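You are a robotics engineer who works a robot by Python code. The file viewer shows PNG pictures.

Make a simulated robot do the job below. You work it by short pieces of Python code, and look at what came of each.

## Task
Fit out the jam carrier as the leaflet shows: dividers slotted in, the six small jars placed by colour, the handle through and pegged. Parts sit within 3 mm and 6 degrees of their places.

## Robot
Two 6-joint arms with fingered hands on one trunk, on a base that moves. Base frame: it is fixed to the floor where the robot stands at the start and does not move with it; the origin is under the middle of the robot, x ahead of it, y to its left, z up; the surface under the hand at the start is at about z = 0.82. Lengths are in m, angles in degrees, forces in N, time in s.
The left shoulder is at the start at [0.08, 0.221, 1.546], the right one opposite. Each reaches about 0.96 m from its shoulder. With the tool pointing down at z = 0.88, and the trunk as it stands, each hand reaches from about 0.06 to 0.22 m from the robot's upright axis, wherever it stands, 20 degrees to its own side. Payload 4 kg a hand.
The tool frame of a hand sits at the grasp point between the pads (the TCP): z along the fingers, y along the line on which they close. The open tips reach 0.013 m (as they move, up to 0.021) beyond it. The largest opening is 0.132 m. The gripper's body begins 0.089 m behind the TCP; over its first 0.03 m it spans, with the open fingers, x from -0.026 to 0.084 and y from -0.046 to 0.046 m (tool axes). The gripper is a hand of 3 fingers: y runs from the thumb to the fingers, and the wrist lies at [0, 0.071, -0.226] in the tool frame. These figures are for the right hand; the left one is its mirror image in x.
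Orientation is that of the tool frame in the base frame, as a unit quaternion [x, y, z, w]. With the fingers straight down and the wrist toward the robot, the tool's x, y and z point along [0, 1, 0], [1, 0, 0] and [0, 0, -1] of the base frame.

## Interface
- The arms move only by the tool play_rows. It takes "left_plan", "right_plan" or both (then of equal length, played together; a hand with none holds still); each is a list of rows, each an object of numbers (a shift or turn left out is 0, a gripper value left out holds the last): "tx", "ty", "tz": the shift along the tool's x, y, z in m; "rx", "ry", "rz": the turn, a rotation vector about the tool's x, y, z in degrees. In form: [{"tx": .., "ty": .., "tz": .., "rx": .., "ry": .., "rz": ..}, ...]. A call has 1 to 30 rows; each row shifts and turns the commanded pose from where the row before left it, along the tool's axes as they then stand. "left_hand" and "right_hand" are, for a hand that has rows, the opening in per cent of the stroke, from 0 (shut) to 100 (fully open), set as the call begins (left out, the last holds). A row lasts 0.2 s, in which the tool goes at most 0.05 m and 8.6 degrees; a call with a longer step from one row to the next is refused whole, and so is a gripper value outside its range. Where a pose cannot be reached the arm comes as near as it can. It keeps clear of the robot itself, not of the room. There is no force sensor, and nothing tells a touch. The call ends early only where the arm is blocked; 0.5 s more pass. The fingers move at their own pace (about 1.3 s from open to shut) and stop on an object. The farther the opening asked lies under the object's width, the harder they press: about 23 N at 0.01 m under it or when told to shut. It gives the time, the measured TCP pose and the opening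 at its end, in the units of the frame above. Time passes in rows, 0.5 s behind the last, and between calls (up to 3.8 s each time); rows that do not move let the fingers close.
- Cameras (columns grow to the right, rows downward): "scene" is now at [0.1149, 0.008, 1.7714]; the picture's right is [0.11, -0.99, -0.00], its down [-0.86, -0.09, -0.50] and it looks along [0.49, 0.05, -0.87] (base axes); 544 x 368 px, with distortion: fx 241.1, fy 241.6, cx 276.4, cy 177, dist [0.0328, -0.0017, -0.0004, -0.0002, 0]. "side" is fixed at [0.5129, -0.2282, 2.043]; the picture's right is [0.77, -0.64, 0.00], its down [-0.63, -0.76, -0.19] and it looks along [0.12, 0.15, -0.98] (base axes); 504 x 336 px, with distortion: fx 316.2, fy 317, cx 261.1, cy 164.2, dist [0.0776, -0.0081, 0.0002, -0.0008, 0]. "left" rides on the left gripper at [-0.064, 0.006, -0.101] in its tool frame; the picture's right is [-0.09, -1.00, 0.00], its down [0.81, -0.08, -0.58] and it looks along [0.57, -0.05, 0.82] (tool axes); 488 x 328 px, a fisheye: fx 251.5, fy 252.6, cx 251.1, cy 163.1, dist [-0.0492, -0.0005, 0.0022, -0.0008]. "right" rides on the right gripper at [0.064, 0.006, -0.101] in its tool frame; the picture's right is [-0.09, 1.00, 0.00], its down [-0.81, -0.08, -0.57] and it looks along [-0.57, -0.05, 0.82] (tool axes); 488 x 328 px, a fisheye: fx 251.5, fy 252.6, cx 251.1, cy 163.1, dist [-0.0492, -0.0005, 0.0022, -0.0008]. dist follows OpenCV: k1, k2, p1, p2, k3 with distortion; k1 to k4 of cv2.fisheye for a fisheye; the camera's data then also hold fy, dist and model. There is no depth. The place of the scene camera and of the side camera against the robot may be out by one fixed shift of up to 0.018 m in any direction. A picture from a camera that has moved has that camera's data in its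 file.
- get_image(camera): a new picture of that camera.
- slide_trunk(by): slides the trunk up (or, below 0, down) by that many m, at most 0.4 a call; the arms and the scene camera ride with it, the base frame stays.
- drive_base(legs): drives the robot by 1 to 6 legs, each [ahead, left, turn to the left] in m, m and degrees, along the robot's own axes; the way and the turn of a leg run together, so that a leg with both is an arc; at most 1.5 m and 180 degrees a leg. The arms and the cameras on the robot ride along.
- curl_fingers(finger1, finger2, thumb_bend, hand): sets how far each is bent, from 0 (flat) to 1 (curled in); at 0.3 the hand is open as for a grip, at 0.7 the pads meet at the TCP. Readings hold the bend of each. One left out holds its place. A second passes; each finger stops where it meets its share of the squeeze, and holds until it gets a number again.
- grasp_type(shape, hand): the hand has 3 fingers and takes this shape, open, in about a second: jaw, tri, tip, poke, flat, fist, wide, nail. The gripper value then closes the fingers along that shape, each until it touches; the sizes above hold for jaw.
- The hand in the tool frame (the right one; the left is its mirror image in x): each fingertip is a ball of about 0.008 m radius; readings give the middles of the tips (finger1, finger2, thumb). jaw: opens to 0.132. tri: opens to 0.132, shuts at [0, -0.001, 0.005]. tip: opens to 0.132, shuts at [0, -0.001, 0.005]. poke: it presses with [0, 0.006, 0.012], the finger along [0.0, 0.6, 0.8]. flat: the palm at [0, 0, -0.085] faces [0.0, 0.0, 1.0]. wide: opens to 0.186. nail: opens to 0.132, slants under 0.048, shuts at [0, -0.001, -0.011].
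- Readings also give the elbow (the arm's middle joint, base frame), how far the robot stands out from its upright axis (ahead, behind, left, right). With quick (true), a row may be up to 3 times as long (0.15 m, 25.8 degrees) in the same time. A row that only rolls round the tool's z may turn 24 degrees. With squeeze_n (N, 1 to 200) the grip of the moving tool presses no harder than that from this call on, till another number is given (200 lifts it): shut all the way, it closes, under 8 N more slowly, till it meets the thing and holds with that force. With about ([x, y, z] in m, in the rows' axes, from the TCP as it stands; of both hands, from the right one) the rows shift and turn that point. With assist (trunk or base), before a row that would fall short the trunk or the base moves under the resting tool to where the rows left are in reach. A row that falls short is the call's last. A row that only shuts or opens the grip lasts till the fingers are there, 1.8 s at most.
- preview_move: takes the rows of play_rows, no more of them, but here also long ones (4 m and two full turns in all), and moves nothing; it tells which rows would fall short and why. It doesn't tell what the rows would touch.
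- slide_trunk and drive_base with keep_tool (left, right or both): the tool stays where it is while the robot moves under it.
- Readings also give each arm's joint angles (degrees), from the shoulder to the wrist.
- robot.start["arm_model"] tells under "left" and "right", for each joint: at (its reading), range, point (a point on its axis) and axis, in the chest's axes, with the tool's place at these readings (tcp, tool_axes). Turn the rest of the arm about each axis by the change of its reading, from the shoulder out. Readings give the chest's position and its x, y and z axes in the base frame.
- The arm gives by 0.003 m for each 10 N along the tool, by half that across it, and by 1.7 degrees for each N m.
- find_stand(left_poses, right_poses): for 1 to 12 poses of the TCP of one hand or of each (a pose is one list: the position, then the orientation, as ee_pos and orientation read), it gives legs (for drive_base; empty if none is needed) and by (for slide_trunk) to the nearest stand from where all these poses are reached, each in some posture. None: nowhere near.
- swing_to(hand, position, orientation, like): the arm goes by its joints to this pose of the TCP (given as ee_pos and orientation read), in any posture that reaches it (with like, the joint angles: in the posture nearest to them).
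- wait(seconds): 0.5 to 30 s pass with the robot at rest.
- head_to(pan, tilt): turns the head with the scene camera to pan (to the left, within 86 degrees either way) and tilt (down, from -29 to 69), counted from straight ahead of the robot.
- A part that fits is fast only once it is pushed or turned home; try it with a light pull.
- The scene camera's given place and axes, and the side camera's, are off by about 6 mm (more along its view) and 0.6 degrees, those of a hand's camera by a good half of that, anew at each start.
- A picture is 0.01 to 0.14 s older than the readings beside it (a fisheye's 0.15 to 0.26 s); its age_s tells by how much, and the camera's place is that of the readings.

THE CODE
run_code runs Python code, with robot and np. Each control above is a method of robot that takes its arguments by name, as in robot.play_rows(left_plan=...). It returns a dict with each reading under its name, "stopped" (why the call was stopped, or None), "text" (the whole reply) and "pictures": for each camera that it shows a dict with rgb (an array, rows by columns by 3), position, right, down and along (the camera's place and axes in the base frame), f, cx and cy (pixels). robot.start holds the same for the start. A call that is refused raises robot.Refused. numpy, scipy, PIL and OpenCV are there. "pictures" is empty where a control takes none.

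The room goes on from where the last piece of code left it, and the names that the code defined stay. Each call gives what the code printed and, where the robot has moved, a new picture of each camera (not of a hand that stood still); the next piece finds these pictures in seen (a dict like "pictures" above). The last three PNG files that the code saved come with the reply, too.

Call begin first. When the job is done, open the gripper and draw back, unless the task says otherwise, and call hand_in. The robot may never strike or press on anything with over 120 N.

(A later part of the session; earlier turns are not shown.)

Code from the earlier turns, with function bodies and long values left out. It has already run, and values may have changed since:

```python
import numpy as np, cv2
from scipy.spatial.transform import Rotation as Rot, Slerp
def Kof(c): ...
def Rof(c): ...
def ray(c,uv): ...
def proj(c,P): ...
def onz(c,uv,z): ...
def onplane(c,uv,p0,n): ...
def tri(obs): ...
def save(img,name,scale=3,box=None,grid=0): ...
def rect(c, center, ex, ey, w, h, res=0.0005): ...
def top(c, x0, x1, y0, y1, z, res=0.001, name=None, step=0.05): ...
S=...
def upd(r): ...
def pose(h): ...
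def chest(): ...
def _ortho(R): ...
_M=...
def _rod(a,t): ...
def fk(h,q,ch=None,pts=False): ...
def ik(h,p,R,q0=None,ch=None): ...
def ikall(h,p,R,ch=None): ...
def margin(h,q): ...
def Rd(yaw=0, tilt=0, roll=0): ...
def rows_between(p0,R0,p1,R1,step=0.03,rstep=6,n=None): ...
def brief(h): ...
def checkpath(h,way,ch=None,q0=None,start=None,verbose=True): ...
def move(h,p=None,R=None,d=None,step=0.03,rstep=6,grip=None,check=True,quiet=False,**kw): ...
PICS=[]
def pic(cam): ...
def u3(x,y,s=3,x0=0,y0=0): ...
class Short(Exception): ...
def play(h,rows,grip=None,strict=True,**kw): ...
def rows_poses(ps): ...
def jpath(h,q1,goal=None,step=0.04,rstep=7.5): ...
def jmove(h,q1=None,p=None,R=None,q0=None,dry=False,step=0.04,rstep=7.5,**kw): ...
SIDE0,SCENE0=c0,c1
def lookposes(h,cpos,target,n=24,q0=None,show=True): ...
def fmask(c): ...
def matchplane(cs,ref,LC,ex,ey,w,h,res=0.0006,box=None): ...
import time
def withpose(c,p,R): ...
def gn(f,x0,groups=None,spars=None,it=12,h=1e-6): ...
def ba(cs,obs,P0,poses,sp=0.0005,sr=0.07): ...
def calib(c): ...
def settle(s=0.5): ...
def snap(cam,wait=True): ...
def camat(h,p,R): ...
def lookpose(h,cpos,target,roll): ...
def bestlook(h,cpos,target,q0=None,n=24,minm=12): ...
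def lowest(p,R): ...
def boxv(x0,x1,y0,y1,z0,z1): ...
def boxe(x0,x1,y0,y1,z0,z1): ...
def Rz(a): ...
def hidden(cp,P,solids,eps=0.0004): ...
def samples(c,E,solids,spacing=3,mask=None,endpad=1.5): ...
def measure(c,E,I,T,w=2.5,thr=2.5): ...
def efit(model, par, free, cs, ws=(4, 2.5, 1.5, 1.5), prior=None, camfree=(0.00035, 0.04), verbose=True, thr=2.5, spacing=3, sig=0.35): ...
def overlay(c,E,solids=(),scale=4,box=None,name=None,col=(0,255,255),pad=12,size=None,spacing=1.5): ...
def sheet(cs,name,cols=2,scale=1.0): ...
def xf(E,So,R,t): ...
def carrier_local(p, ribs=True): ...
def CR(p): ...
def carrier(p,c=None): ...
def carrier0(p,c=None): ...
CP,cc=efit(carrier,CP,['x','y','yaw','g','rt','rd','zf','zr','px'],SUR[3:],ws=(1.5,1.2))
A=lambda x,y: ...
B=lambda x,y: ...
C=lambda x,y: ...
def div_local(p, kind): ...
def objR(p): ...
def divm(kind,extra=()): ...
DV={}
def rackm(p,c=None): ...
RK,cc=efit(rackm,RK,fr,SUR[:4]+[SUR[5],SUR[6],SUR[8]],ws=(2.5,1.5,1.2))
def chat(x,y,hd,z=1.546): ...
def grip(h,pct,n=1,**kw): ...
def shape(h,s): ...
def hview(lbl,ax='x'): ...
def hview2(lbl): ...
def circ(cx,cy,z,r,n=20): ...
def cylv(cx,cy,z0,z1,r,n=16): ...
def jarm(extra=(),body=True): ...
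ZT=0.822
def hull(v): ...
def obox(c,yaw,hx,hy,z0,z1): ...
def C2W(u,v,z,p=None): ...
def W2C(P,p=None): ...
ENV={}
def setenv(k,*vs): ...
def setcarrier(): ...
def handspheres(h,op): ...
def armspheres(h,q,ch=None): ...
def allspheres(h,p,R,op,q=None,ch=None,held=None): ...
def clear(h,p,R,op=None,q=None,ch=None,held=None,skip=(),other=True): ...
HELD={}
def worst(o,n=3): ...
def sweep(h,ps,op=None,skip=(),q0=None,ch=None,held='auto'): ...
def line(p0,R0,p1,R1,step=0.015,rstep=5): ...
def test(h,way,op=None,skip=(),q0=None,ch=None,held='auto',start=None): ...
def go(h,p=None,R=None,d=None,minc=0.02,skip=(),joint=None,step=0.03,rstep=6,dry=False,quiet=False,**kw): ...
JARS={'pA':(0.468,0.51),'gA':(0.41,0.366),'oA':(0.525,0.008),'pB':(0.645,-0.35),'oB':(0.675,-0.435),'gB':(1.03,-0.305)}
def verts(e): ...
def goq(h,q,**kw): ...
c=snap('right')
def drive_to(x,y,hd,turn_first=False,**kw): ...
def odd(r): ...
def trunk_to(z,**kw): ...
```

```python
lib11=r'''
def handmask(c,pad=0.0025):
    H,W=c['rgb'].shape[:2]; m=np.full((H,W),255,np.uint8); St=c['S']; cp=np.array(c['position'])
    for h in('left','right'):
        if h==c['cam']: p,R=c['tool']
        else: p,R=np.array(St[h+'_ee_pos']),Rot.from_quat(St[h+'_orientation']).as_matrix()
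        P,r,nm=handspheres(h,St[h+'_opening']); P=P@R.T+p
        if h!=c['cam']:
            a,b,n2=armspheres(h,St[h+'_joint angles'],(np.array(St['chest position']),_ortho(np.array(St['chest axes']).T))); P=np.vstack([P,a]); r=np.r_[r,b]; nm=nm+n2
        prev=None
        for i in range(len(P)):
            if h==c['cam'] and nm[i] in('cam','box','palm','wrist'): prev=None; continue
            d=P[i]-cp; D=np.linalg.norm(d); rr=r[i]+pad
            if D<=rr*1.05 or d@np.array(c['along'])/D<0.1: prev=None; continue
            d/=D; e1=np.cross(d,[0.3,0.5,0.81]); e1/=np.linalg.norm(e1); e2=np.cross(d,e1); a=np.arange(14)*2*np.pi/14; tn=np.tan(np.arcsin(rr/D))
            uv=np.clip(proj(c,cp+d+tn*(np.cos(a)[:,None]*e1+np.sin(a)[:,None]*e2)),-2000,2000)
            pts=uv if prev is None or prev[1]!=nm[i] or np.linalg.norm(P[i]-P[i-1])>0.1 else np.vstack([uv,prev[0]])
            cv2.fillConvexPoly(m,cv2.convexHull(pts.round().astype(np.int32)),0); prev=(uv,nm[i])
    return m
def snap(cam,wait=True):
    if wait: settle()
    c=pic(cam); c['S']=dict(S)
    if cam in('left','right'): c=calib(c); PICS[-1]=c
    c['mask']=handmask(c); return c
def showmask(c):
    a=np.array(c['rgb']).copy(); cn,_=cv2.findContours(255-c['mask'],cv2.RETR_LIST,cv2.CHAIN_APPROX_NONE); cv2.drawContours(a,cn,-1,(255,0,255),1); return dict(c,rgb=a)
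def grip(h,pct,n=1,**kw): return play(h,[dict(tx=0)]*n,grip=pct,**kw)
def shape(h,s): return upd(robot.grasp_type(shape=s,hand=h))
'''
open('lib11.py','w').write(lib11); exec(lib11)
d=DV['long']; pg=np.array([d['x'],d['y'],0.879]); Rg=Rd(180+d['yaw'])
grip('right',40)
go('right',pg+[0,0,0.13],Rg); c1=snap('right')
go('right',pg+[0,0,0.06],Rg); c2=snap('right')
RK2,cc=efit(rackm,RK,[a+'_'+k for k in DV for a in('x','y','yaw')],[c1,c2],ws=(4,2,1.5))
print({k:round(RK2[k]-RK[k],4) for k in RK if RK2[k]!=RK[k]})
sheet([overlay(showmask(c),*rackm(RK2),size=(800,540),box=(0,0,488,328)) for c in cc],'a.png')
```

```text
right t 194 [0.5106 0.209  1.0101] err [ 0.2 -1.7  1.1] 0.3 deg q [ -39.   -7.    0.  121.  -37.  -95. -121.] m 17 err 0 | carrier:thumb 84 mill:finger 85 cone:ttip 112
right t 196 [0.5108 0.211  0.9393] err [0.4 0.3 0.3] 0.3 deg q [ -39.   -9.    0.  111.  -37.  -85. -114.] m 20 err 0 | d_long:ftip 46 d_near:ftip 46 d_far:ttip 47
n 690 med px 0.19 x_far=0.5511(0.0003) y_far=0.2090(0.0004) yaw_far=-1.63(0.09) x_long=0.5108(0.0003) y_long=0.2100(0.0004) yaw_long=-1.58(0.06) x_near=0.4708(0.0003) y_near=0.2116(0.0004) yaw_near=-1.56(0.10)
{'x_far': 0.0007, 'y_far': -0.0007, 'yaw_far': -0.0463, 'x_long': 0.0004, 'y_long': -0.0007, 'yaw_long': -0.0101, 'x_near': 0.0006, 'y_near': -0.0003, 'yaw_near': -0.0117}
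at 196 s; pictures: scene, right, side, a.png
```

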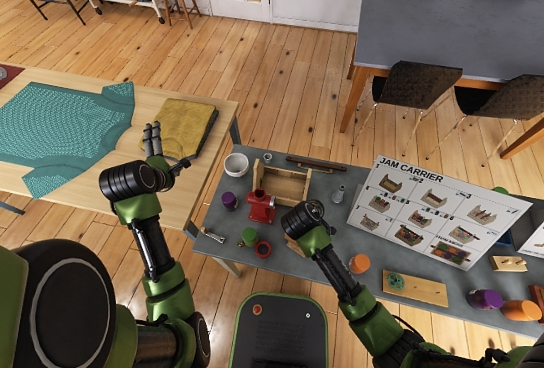

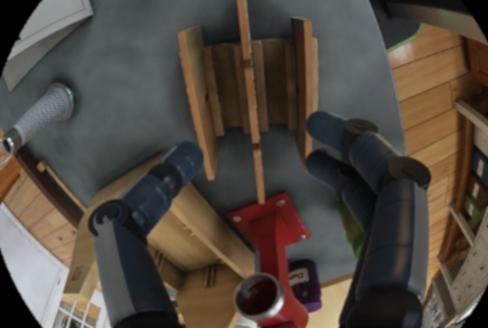

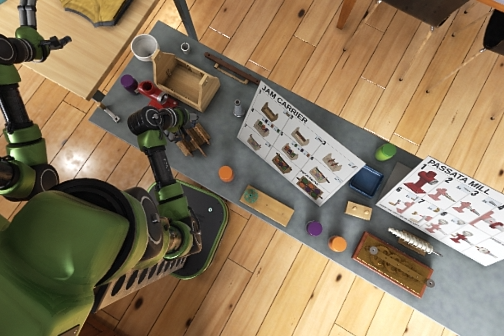

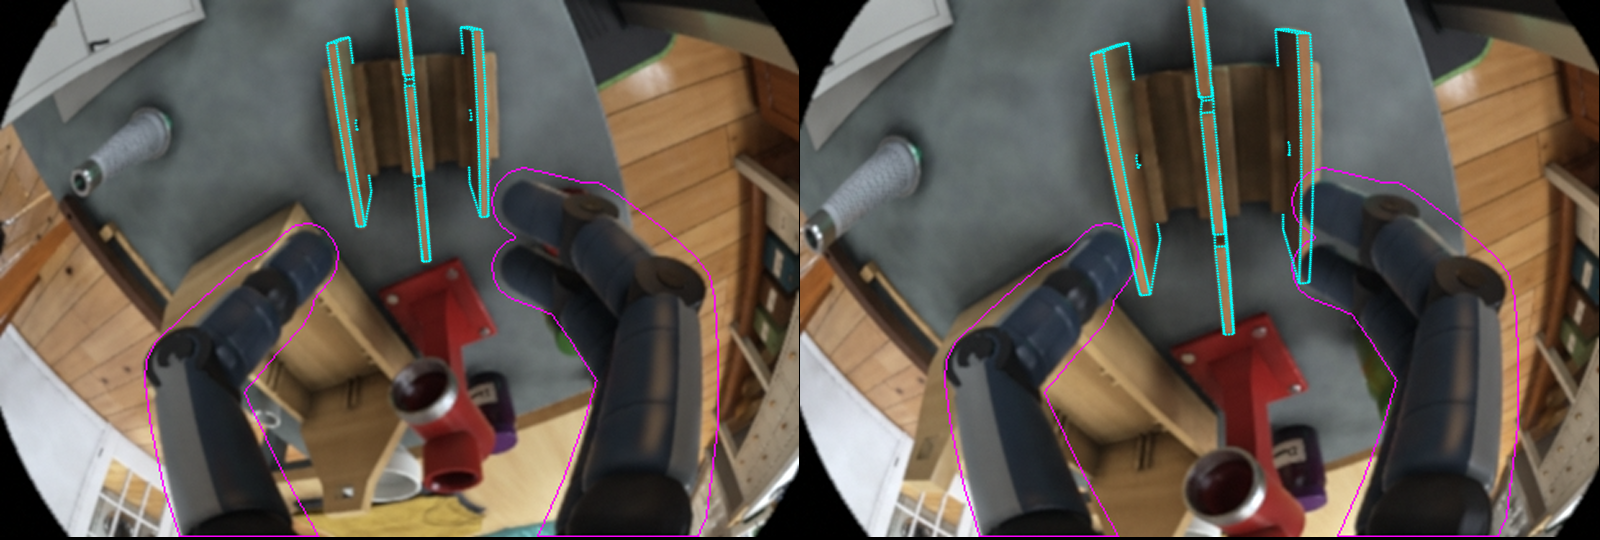

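```python
for k in DV: DV[k].update(x=RK2['x_'+k],y=RK2['y_'+k]*0.5+RK['y_'+k]*0.5)
d=DV['long']; Rg=Rd(180+d['yaw'],3.5); MID=np.array([0,-0.0007,0.0045])
pg=np.array([d['x'],d['y'],d['z']-0.006])-Rg@MID
grip('right',9)
go('right',pg+[0,0,0.022],Rg,minc=0.0,step=0.015)
c=snap('right'); print(c['tool'][0]-pg,S['right_fingertips'],S['right_opening'])
RK3,cc=efit(rackm,RK2,[a+'_'+k for k in DV for a in('x','y')],[c],ws=(3,2,1.5),camfree=None)
p,R=c['tool']; print('board top centre in tool',R.T@(np.array([RK3['x_long'],RK3['y_long'],RK3['z']])-p))
overlay(showmask(c),*rackm(RK3),scale=3,box=(100,0,400,328),name='a.png');
```

```text
right t 199 [0.5082 0.2097 0.8986] err [-2.2 -0.7 -2.1] 0.3 deg q [ -37.   -9.    0.  104.  -33.  -81. -113.] m 29 err 0 | d_long:ttip 8 d_near:ftip 12 d_far:ttip 13
[-0.0013  0.0003  0.0202] [[0.012, 0.0144, 0.0047], [-0.0119, 0.0139, 0.0058], [-0.0004, -0.015, 0.0036]] 0.0116
n 355 med px 0.19 x_far=0.5511(0.0001) y_far=0.2097(0.0002) x_long=0.5110(0.0000) y_long=0.2106(0.0002) x_near=0.4709(0.0001) y_near=0.2120(0.0002)
board top centre in tool [-0.0001 -0.003   0.0186]
at 200 s; pictures: scene, right, side, a.png
```

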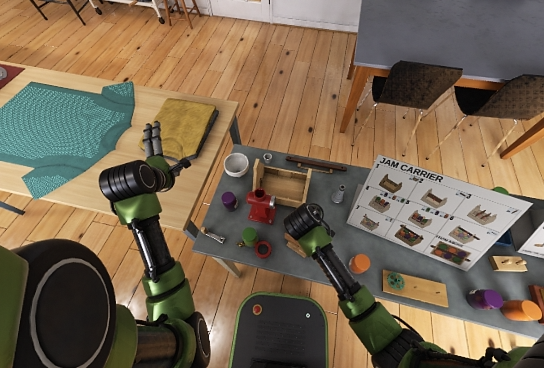

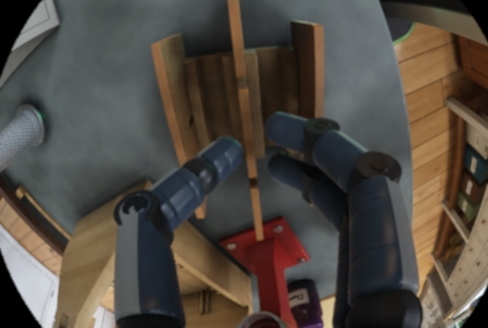

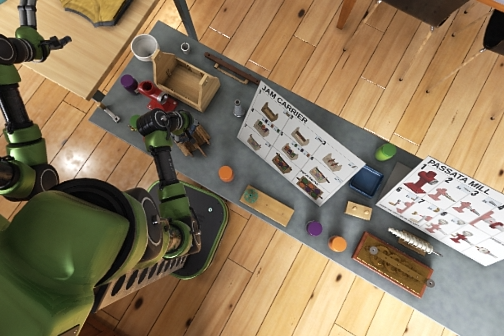

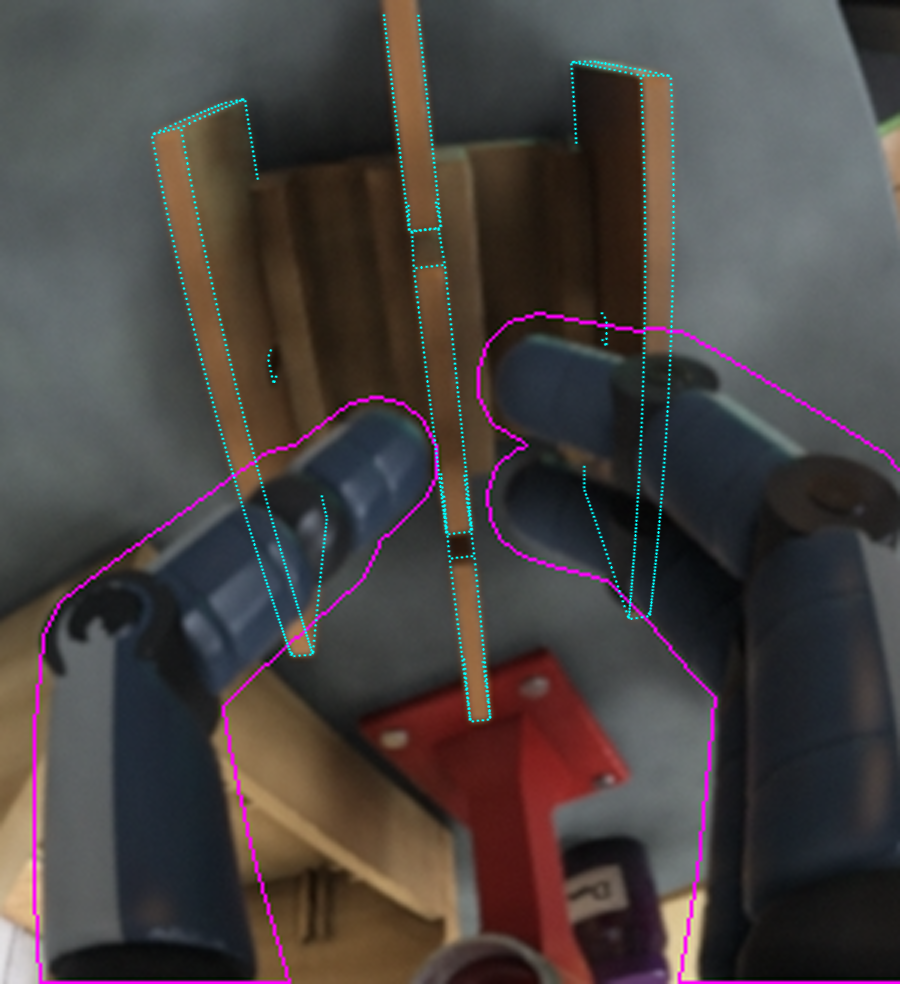

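```python
lib12=r'''
def rel(h,d=(0,0,0),rv=(0,0,0),about=None,step=0.008,rstep=3,hold=0,**kw):
    # small move in base axes; rv: rotation vector (deg, base axes) about the point 'about' (base frame)
    p,R=pose(h); dR=Rot.from_rotvec(np.radians(np.array(rv,float))); a=p if about is None else np.array(about,float); d=np.array(d,float)
    n=max(1,int(np.ceil(max(np.linalg.norm(a+dR.apply(p-a)+d-p)/step,np.linalg.norm(rv)/rstep)-1e-9)))
    ps=[]
    for i in range(n+1):
        Q=Rot.from_rotvec(np.radians(np.array(rv,float))*i/n).as_matrix(); ps.append((a+Q@(p-a)+d*i/n,Q@R))
    return play(h,rows_poses(ps)+[dict(tx=0)]*hold,**kw)
def intool(c,P): p,R=c['tool']; return (np.array(P)-p)@R
'''
open('lib12.py','w').write(lib12); exec(lib12)
rel('right',[0.0016,0,-0.004]); rel('right',[0,0,-0.016])
c=snap('right'); print(c['tool'][0]-pg,S['right_fingertips'],S['right_opening'])
RK3,cc=efit(rackm,RK2,[a+'_'+k for k in DV for a in('x','y')]+['z'],[c],ws=(3,2,1.5),camfree=None)
print('board top centre in tool',intool(c,[RK3['x_long'],RK3['y_long'],RK3['z']]))
overlay(c,*rackm(RK3),scale=3,box=(100,0,400,328),name='a.png');
```

```text
[0.0017 0.     0.0018] [[0.012, 0.0144, 0.0047], [-0.0119, 0.0139, 0.0058], [-0.0004, -0.015, 0.0036]] 0.0116
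n 446 med px 0.18 x_far=0.5511(0.0001) y_far=0.2100(0.0001) x_long=0.5109(0.0000) y_long=0.2104(0.0002) x_near=0.4708(0.0001) y_near=0.2124(0.0002) z=0.8808(0.0003)
board top centre in tool [-0.      0.0012 -0.0002]
at 202 s; pictures: scene, right, side, a.png
```

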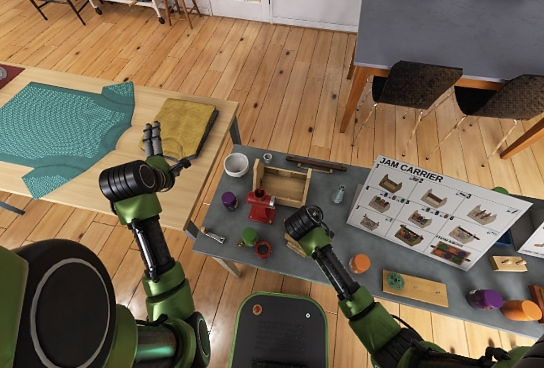

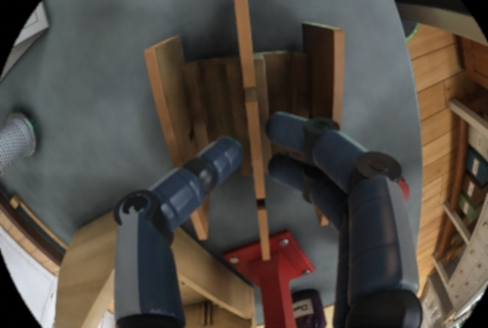

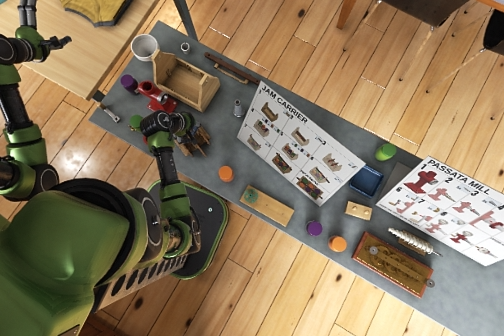

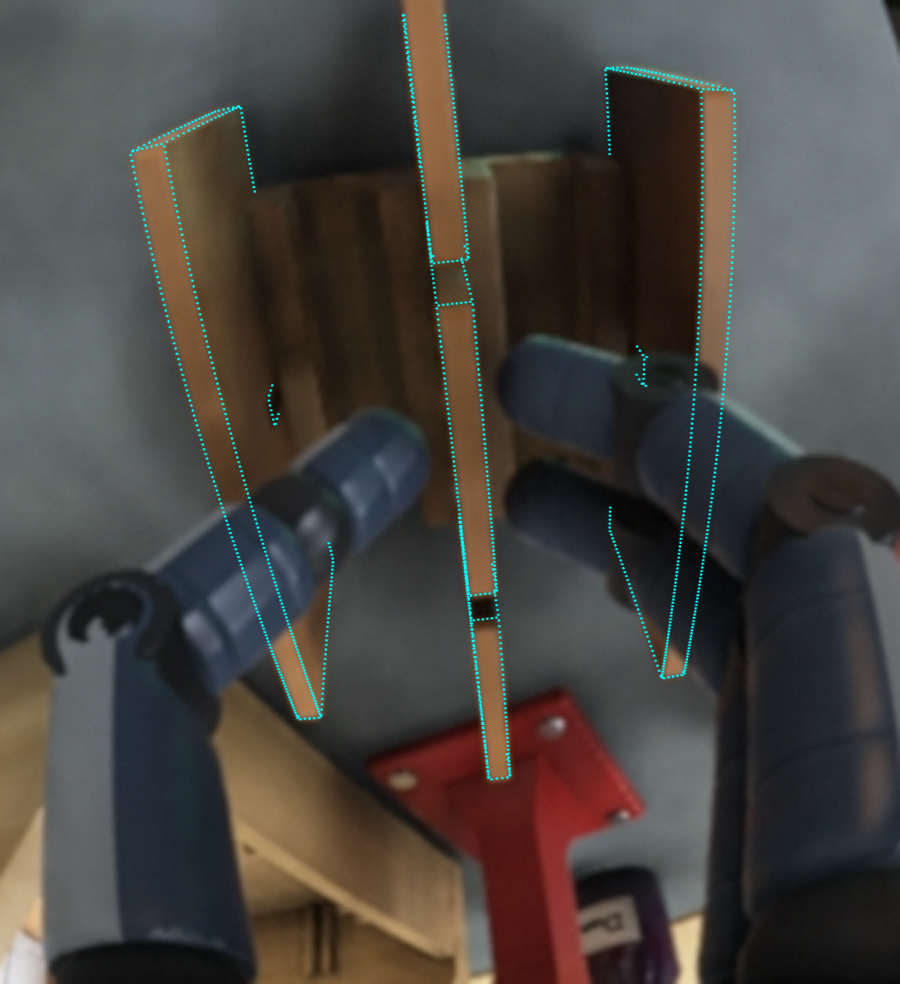

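```python
rel('right',[-0.0006,0,-0.002])
c=snap('right'); RK3,cc=efit(rackm,RK3,[a+'_'+k for k in DV for a in('x','y')]+['z'],[c],ws=(3,2,1.5),camfree=None)
print('board top centre in tool',intool(c,[RK3['x_long'],RK3['y_long'],RK3['z']]))
grip('right',0,4)
c=snap('right'); print(c['tool'][0]-pg,S['right_fingertips'],S['right_opening'])
RK4,cc=efit(rackm,RK3,[a+'_'+k for k in DV for a in('x','y')]+['z'],[c],ws=(3,2,1.5),camfree=None)
print('board top centre in tool',intool(c,[RK4['x_long'],RK4['y_long'],RK4['z']]))
overlay(c,*rackm(RK4),scale=3,box=(100,0,400,328),name='a.png');
```

```text
n 471 med px 0.16 x_far=0.5513(0.0001) y_far=0.2102(0.0001) x_long=0.5111(0.0000) y_long=0.2104(0.0002) x_near=0.4710(0.0001) y_near=0.2125(0.0001) z=0.8809(0.0003)
board top centre in tool [-0.      0.0004 -0.003 ]
[ 0.0009  0.     -0.0009] [[0.0122, 0.0081, 0.0053], [-0.0119, 0.0075, 0.0052], [0.0001, -0.0078, 0.0026]] 0.0027
n 426 med px 0.23 x_far=0.5513(0.0001) y_far=0.2102(0.0001) x_long=0.5101(0.0000) y_long=0.2114(0.0004) x_near=0.4710(0.0001) y_near=0.2125(0.0001) z=0.8809(0.0003)
board top centre in tool [-0.001   0.0015 -0.003 ]
at 205 s; pictures: scene, right, side, a.png
```

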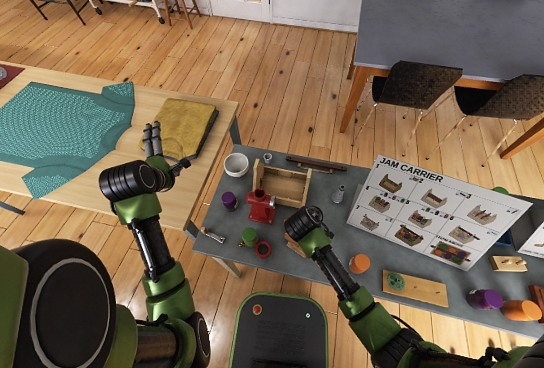

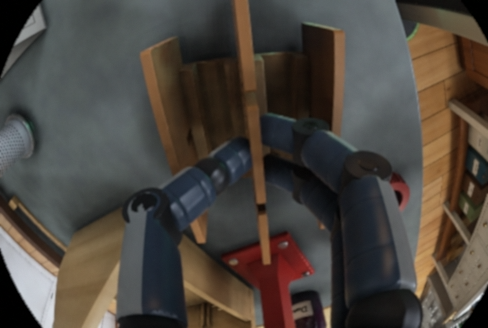

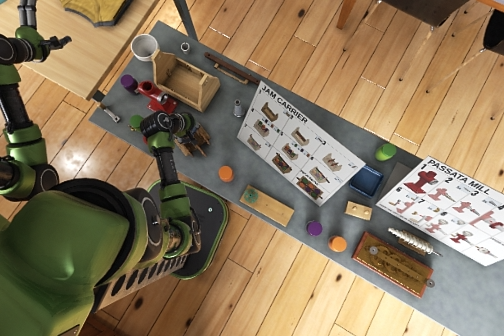

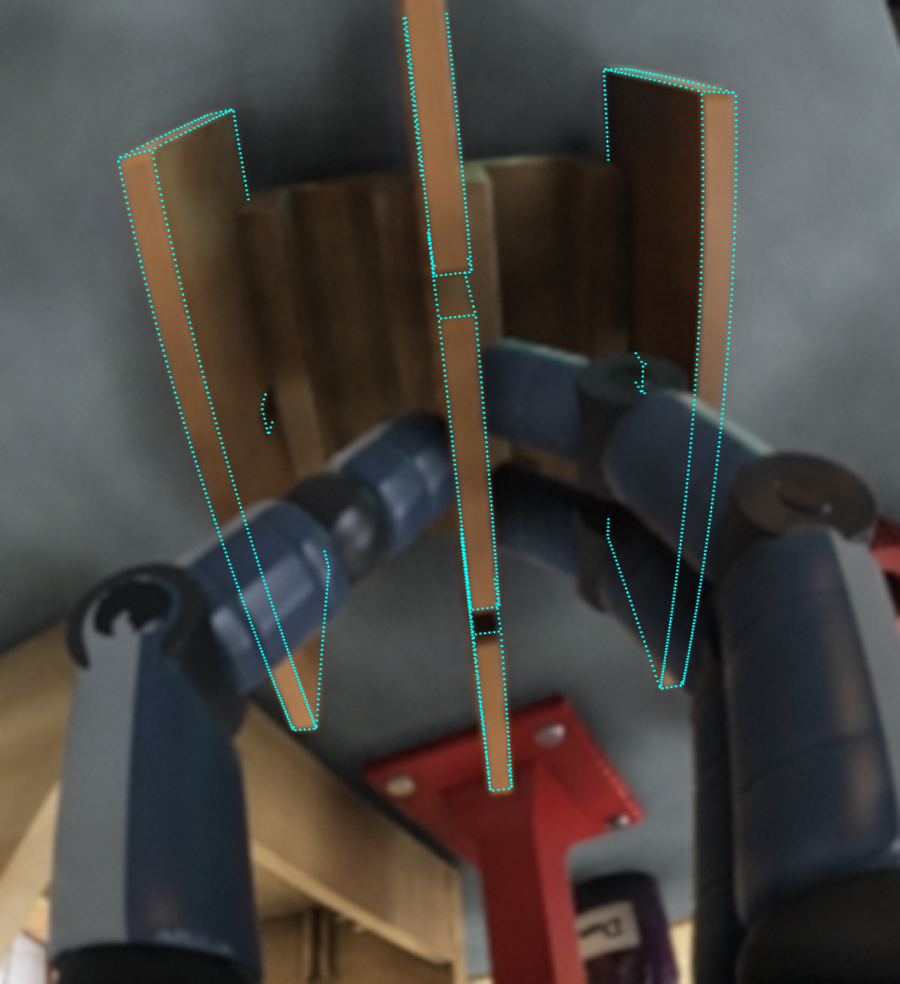

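```python
rel('right',[0,0,0.03],step=0.005)
c1=snap('right'); print(S['right_fingertips'],S['right_opening'])
rel('right',[0,0,0.06],step=0.01)
c2=snap('right'); print(S['right_fingertips'],S['right_opening'])
sheet([save(c,None,3,(100,0,400,328)) for c in(c1,c2)],'a.png')
```

```text
[[0.0122, 0.0081, 0.0053], [-0.0119, 0.0075, 0.0052], [0.0001, -0.0078, 0.0026]] 0.002
[[0.0122, 0.0081, 0.0053], [-0.0119, 0.0075, 0.0052], [0.0001, -0.0078, 0.0026]] 0.002
at 209 s; pictures: scene, right, side, a.png
```

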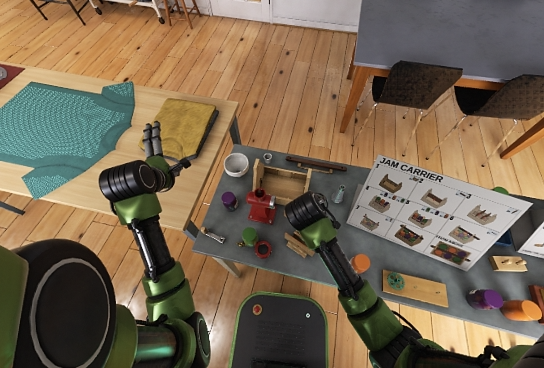

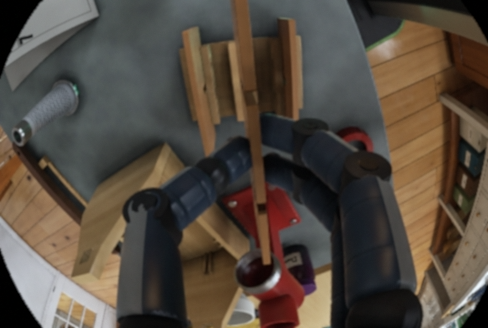

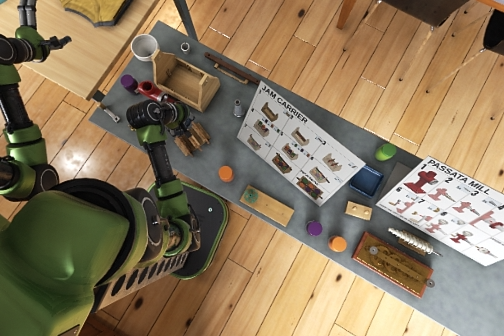

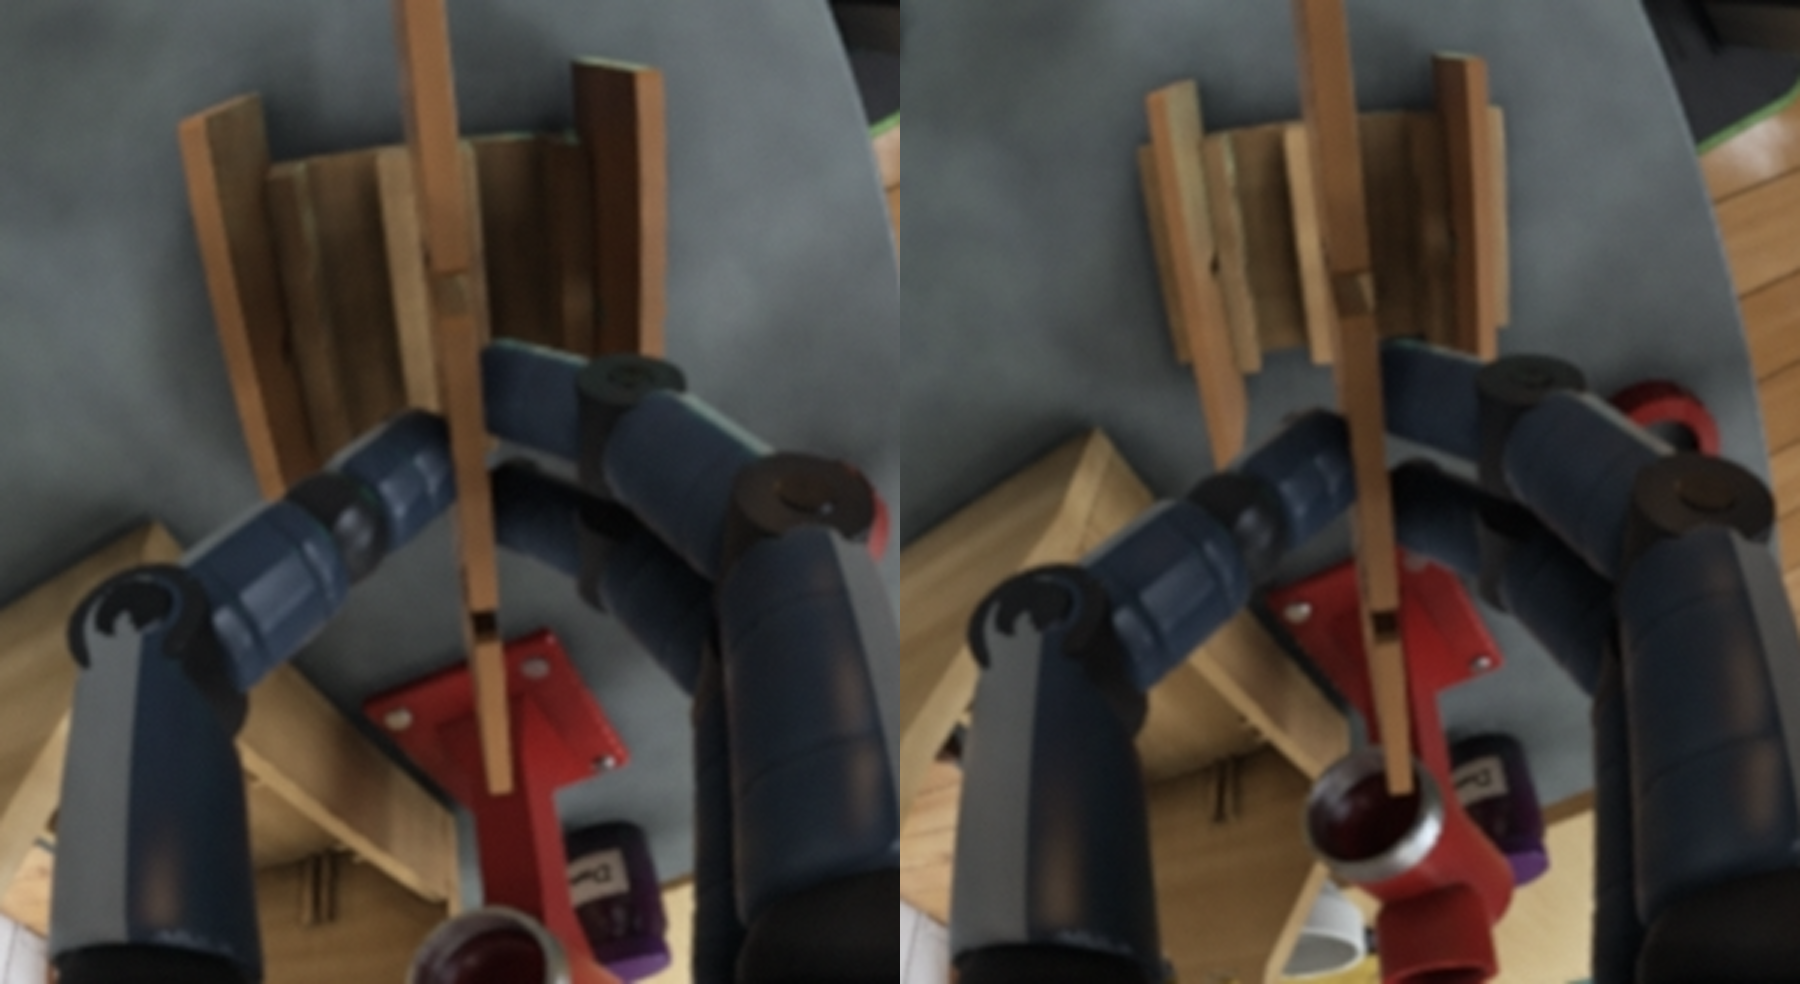

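```python
def divspheres(l,h=0.054):
    P=np.array([[x,0,z] for x in np.linspace(-l+0.005,l-0.005,9) for z in(0.003,0.025,0.046)]); return P,np.full(len(P),0.006)
HELD['right']=divspheres(0.091); ENV.pop('d_long')
go('right',[0.511,0.21,1.075],step=0.02)
go('right',C2W(0,0,1.075),Rd(180,3.5),step=0.02)
def viewsearch(h,cposs,tg,others,n=18,minm=10,minc=0.025,q0s=None,top=8):
    # others: list of (p,R) of the other hand
    o='left' if h=='right' else 'right'; OS=[]
    q=None
    for p,R in others:
        q,e=ik(o,p,R,q); OS.append(allspheres(o,p,R,S[o+'_opening'],q,None,HELD.get(o)))
    res=[]; qc=np.array(S[h+'_joint angles'])
    for cp in cposs:
        best=None
        for k in range(n):
            p,R=lookpose(h,cp,tg,k*360/n)
            for q0 in (q0s or [qc]):
                q,e=ik(h,p,R,q0)
                if e>1 or margin(h,q)<minm: continue
                cl=clear(h,p,R,None,q,other=False); P,r,nm=allspheres(h,p,R,S[h+'_opening'],q)
                dd=min([(np.linalg.norm(P[:,None]-a[None],axis=2)-r[:,None]-b[None]).min() for a,b,_ in OS]+[9]); cl['other']=(dd,'')
                m=min(v[0] for v in cl.values())
                if m<minc: continue
                cost=np.linalg.norm((q-qc)*[1,1,1,1,1,1,.5])/100-min(m,0.06)*20-min(margin(h,q),25)/25
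                if best is None or cost<best[0]: best=(cost,p,R,q,cl,k*360/n)
        if best: res.append(best[1:4]); print(len(res)-1,'cam',W2C(cp).round(2),'roll',best[5],best[3].round(0),'m %.0f'%margin(h,best[3]),worst(best[4],2))
        else: print('- cam',W2C(cp).round(2),'none')
    return res
oth=[(C2W(0,0,z),Rd(y,0)) for z,y in((1.075,180),(1.0,180),(0.94,180),(0.94,200),(0.88,200))]
t0=time.time()
VS=viewsearch('left',[C2W(*a) for a in((-0.15,0.13,1.08),(-0.08,0.2,1.04),(-0.2,0.08,1.12),(-0.18,-0.08,1.14),(-0.22,0,1.14))],C2W(0.02,0,0.89),oth,q0s=[[10,30,0,60,-30,-80,-60],[10,30,0,60,30,-80,60]])
print(time.time()-t0)
```

```text
right t 211 [0.5102 0.2068 1.0725] err [-0.8 -3.2 -2.5] 0.0 deg q [ -37.   -2.    0.  128.  -35. -106. -130.] m 9 err 0 | d_far:held 38 d_near:held 38 mill:held 39
right t 214 [0.6405 0.3923 1.0753] err [2.6 1.7 0.3] 0.5 deg q [ -33.   29.    0.   85.  -31.  -93. -127.] m 9 err 0 | mill:held 30 carrier:held 34 bowl:held 112
- cam [-0.15  0.13  1.08] none
- cam [-0.08  0.2   1.04] none
0 cam [-0.2   0.08  1.12] roll 200.0 [  6.  21.   0.  85.  47. -76. 130.] m 39 carrier:ftip 46 other: 50
- cam [-0.18 -0.08  1.14] none
1 cam [-0.22  0.    1.14] roll 200.0 [  5.   9.   0. 105.  32. -70. 150.] m 22 other: 35 carrier:ftip 41
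15.681923151016235
at 214 s; pictures: scene, right, side
```

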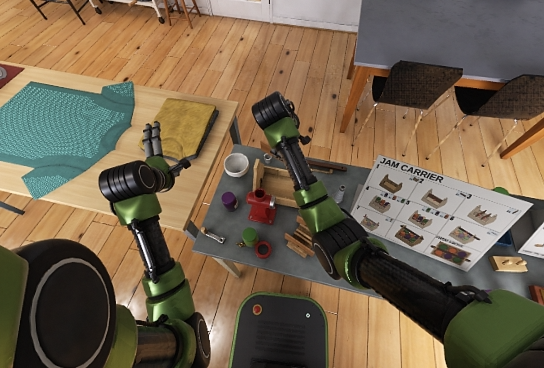

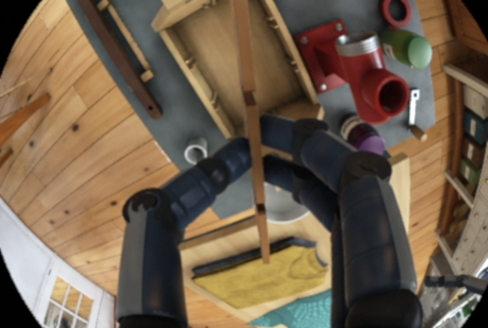

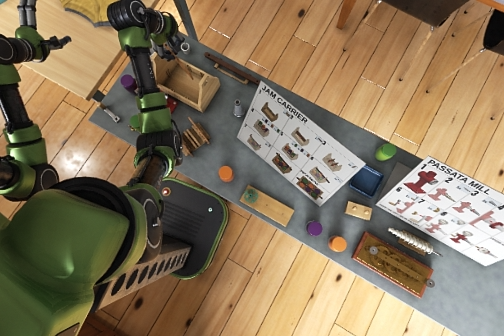

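```python
lib13=r'''
def sphidden(cp,P,C,r):
    D=P-cp; L=np.linalg.norm(D,axis=1); U=D/L[:,None]; t=(C-cp)@U.T
    d2=((C-cp)**2).sum(1)[:,None]-t**2
    return ((d2<(r[:,None]+0.002)**2)&(t>0)&(t<L[None])).any(0)
def envhidden(cp,P,skip=()):
    hid=np.zeros(len(P),bool); D=P-cp
    for k,hs in ENV.items():
        if k in skip or k=='table': continue
        for eq in hs:
            n=eq[:,:3]; a=(n@cp+eq[:,3]+0.0005)[None,:]; b=D@n.T
            with np.errstate(divide='ignore',invalid='ignore'): t=-a/b
            hid|=(np.maximum(np.where(b<0,t,-np.inf).max(1),0)<np.minimum(np.where(b>0,t,np.inf).min(1),1))
    return hid
def findview(h,T,box,others,N=4000,minc=0.025,minm=10,keep=60,top=5,seed=0,ch=None,wq=0.3,skip=(),q0s=None):
    # T: points to see; box: ranges of the camera's place in carrier axes; others: poses of the other hand
    rng=np.random.default_rng(seed); o='left' if h=='right' else 'right'; T=np.array(T); OS=[]; q=None
    for p,R in others:
        q,e=ik(o,p,R,q,ch); OS.append(allspheres(o,p,R,S[o+'_opening'],q,ch,HELD.get(o)))
    Po,ro,no=OS[-1] if OS else (np.zeros((0,3)),np.zeros(0),[]); sel=[i for i,n in enumerate(no) if n!='held']
    HS=handspheres(h,S[h+'_opening']); own=[i for i,n in enumerate(HS[2]) if n in('finger','ftip','thumb','ttip')]
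    qc=np.array(S[h+'_joint angles']); cand=[]; sh=(ch or chest())[0]+(ch or chest())[1]@_M[h]['pt'][1]
    for i in range(N):
        cp=C2W(*[rng.uniform(*b) for b in box]); tg=T.mean(0)+rng.normal(0,0.035,3); p,R=lookpose(h,cp,tg,rng.uniform(0,360))
        w=p+R@[0,0.071,-0.226]
        if np.linalg.norm(w-sh)>0.70 or R[2,2]>0.1: continue
        c=camat(h,p,R); uv=proj(c,T); ok=(uv[:,0]>15)&(uv[:,0]<473)&(uv[:,1]>12)&(uv[:,1]<316)
        P=HS[0]@R.T+p
        ok&=~sphidden(cp,T,P[own],HS[1][own])
        if OS: ok&=~sphidden(cp,T,Po[sel],ro[sel])
        if ok.mean()<0.5: continue
        ok&=~envhidden(cp,T,skip)
        dd=min([(np.linalg.norm(P[:,None]-a[None],axis=2)-HS[1][:,None]-b[None]).min() for a,b,_ in OS]+[9])
        if dd<minc: continue
        if min(v[0] for v in clear(h,p,R,other=False).values())<minc: continue
        cand.append((ok.mean()*2-np.linalg.norm(T.mean(0)-cp)*4,ok,p,R,cp))
    cand.sort(key=lambda a:-a[0]); res=[]
    for s,ok,p,R,cp in cand[:keep*5]:
        for q0 in (q0s or [qc,[0,30,0,60,40,-80,80],[0,30,0,60,-40,-80,-80]]):
            q,e=ik(h,p,R,q0,ch)
            if e<1 and margin(h,q)>minm: break
        else: continue
        cl=clear(h,p,R,None,q,ch,other=False); P,r,nm=allspheres(h,p,R,S[h+'_opening'],q,ch)
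        cl['other']=(min([(np.linalg.norm(P[:,None]-a[None],axis=2)-r[:,None]-b[None]).min() for a,b,_ in OS]+[9]),'')
        if min(v[0] for v in cl.values())<minc: continue
        res.append((s-wq*np.linalg.norm((q-qc)*[1,1,1,1,1,1,.5])/100,ok,p,R,cp,q,cl))
        if len(res)>=keep/3: break
    res.sort(key=lambda a:-a[0])
    for i,(s,ok,p,R,cp,q,cl) in enumerate(res[:top]): print(i,'s %.2f'%s,''.join('x' if k else '.' for k in ok),'cam',W2C(cp).round(3),q.round(0),worst(cl,2))
    return [(r[2],r[3],r[5]) for r in res[:top]]
'''
open('lib13.py','w').write(lib13); exec(lib13)
T=[C2W(*a) for a in((0.085,0.004,0.876),(0.085,0.004,0.90),(0.085,0.004,0.93),(-0.085,0.004,0.876),(-0.085,0.004,0.92),(0.05,0.004,0.88),(-0.05,0.004,0.88))]
oth=[(C2W(0,0,z),Rd(y,0)) for z,y in((1.075,180),(1.0,180),(0.94,180),(0.88,200),(0.93,200))]
t0=time.time(); VS=findview('left',T,[(-0.2,0.05),(0.1,0.28),(0.95,1.15)],oth); print(time.time()-t0)
```

```text
0 s 0.40 xxxxxxx cam [-0.113  0.154  1.125] [  4.  41.   0.  44.  74. -97.  75.] other: 34 carrier:finger 56
1 s 0.02 xxx.xxx cam [-0.132  0.176  1.138] [  4.  42.   0.  49.  61. -91.  81.] other: 51 carrier:finger 77
2 s -0.14 xxx..xx cam [-0.136  0.159  1.097] [  4.  42.   0.  43.  64. -91.  93.] carrier:finger 37 other: 52
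3 s -0.17 xxx..xx cam [-0.144  0.146  1.118] [  6.  38.   0.  51.  70. -95.  85.] carrier:finger 41 other: 43
4 s -0.27 xxx..xx cam [-0.182  0.172  1.102] [  4.  38.   0.  54.  58. -69. 120.] carrier:finger 48 other: 54
5.347459554672241
at 214 s; pictures: none, as the robot has not moved
```

```python
p,R,q=VS[0]; VIEW1=VS[0]
go('left',p+C2W(-0.12,0,0.07)-C2W(0,0,0),R,joint=q,step=0.04,rstep=7.5)
go('left',p+C2W(-0.02,0.0,0.0)-C2W(0,0,0),R)
cl=snap('left'); cr=snap('right',False)
sheet([showmask(cl),showmask(cr)],'a.png',2,1.8)
```

```text
left t 219 [0.6701 0.584  1.1069] err [-1.3 -0.5 -1.7] 0.1 deg q [  15.   48.    0.   42.   74. -108.   78.] m 7 err 0 | carrier:ttip 58 other:ttip/held 63 mill:thumb 100
left t 220 [0.7082 0.4913 1.0382] err [ 1.5  0.4 -0.4] 0.1 deg q [  6.  42.   0.  41.  74. -98.  74.] m 7 err 0 | other:thumb/thumb 47 carrier:finger 56 bowl:ftip 73
at 221 s; pictures: scene, left, side, a.png
```

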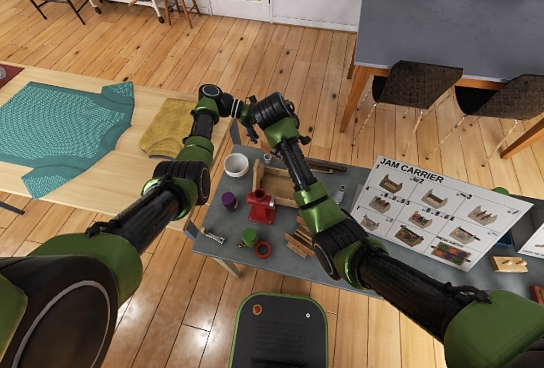

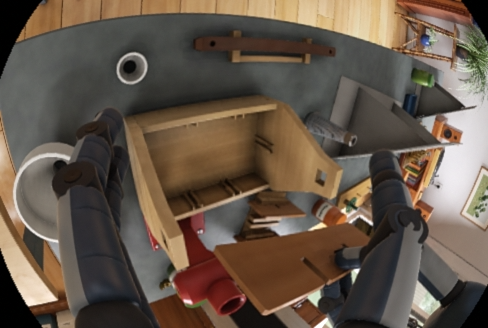

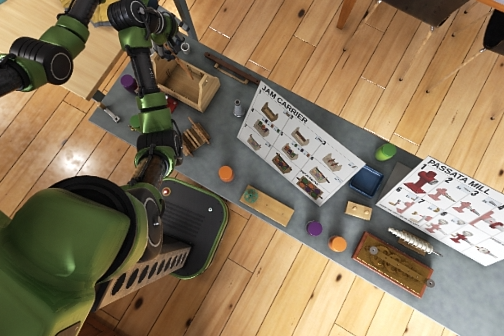

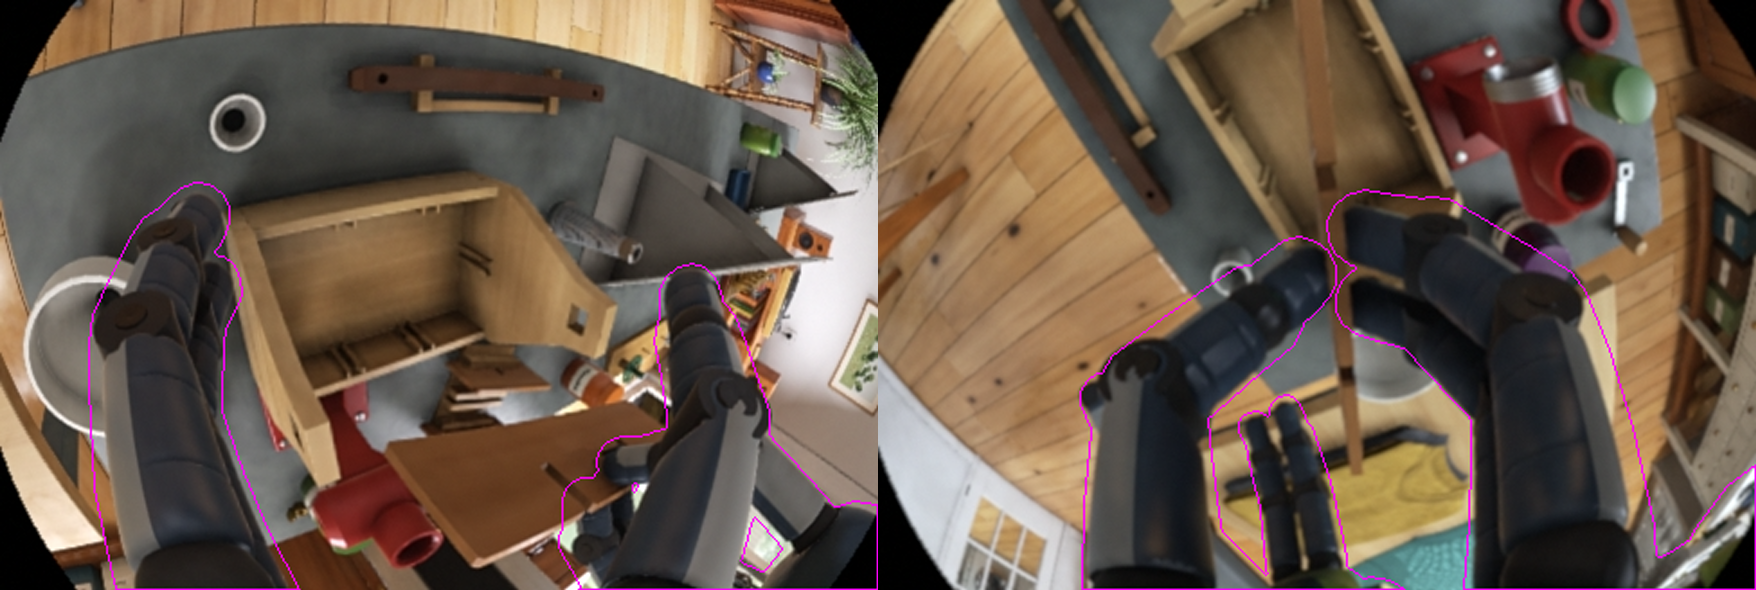

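```python
lib14=r'''
def bpose(p):
    R=Rz(p['yawb']-90)@Rot.from_euler('xy',[p['r_xb'],p['r_yb']],degrees=True).as_matrix(); return np.array([p['bx'],p['by'],p['bz']]),R
def bset(p,t,R):
    p=dict(p); a=Rot.from_matrix(R).as_euler('xyz',degrees=True); p.update(bx=t[0],by=t[1],bz=t[2],yawb=a[2]+90,r_xb=a[0],r_yb=a[1]); return p
BF=['bx','by','bz','yawb','r_xb','r_yb']
DIM={'long':dict(l=0.0911,t=0.0025,h=0.054,nw=0.0033,nd=0.027,px=0.0315),'cross':dict(l=0.0595,t=0.0025,h=0.054,nw=0.0033,nd=0.027)}
def partgeo(kind,p=None):
    D=dict(DIM[kind]); D.update({k[2:]:v for k,v in (p or {}).items() if k.startswith('D_')})
    if kind in('long','cross'): return xf(*div_local(D,kind),np.eye(3),np.array([0,0,-D['h']]))
    return PARTS[kind](D)
PARTS={}
PLACED=[]   # (kind, t, R) in carrier axes
JARIN=[]
def scene(kind,ribs=False,occ=()):
    def m(p,c=None):
        E,So=carrier(p) if ribs else carrier0(p); Rc=CR(p); tc=np.array([p['x'],p['y'],0])
        for k,t,R in PLACED:
            e,s=xf(*partgeo(k),Rc@R,Rc@t+tc); E=E+e; So=So+s
        for u,v in JARIN: So=So+[cylv(*(Rc@[u,v,0]+tc)[:2],0.83,0.911,0.0275)]
        if kind:
            t,R=bpose(p); e,s=xf(*partgeo(kind,p),R,t); E=E+e; So=So+s
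        return E,So+list(occ)+OCC
    return m
def inhand(h,c,p):
    tp,tR=c['tool']; t,R=bpose(p); return tR.T@(t-tp),tR.T@R
def report(p):
    t,R=bpose(p); Rc=CR(p); a=Rot.from_matrix(Rc.T@R).as_euler('xyz',degrees=True); u=W2C(t,p)
    print('part in carrier: u %.1f v %.1f z %.1f mm | rx %.2f ry %.2f rz %.2f'%(u[0]*1000,u[1]*1000,u[2]*1000,*a)); return u,a
def both(h,kind,cams=('left','right'),ws=(3,2,1.3),prior=True,name='a.png',box=None,free=('x','y','yaw'),bfree=None,size=(850,640),cs=None,ribs=False):
    global LAST
    if cs is None:
        settle(); cs=[snap(k,False) for k in cams]
    ch=[c for c in cs if c['cam']==h]; tp,tR=ch[0]['tool'] if ch else pose(h)
    p=bset(CP,tp+tR@IH[h][0],tR@IH[h][1])
    pr={k:(p[k],s) for k,s in zip(BF,(0.002,0.002,0.002,2,2,2))} if prior else None
    p,cc=efit(scene(kind,ribs),p,list(free)+list(BF if bfree is None else bfree),cs,ws=ws,prior=pr,verbose=False)
    u,a=report(p); print('  carrier d mm',round((p['x']-CP['x'])*1000,1),round((p['y']-CP['y'])*1000,1),'dyaw %.2f'%(p['yaw']-CP['yaw']))
    if ch:
        cf=[c for c in cc if c['cam']==h][0]; dR=Rof(cf)@Rof(ch[0]).T; tR2=dR@tR; tp2=np.array(cf['position'])+dR@(tp-ch[0]['position']); t,R=bpose(p)
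        ih=(tR2.T@(t-tp2),tR2.T@R); print('  in hand mm',(ih[0]*1000).round(1),'change mm',((ih[0]-IH[h][0])*1000).round(1),'deg',Rot.from_matrix(ih[1]@IH[h][1].T).as_rotvec(degrees=True).round(2))
    else: ih=None
    if name: sheet([overlay(c,*scene(kind,ribs)(p),size=size,box=box,spacing=3) for c in cc],name,2)
    LAST=dict(p=p,cc=cc,ih=ih,u=u,a=a,cs=cs); return LAST
IH={}
'''
open('lib14.py','w').write(lib14); exec(lib14)
OCC=[verts(e) for e in ENV['mill'][:2]]
# board frame: x to the right (u), y away, z up; tool yaw 180 -> tool x = +u, tool y = -v, tool z = down
IH['right']=(np.array([-0.0005,0.001,-0.003]),Rot.from_euler('x',180+3,degrees=True).as_matrix())
r=both('right','long',cs=[cl,cr],ws=(8,5,3,2,1.3),prior=False)
```

```text
part in carrier: u -0.1 v 2.8 z 1080.2 mm | rx 1.12 ry 0.28 rz -21.26
  carrier d mm 0.2 0.1 dyaw -0.02
  in hand mm [-0.1  0.7 -4.7] change mm [ 0.4 -0.3 -1.7] deg [ 1.89 -0.29  0.01]
at 221 s; pictures: a.png
```

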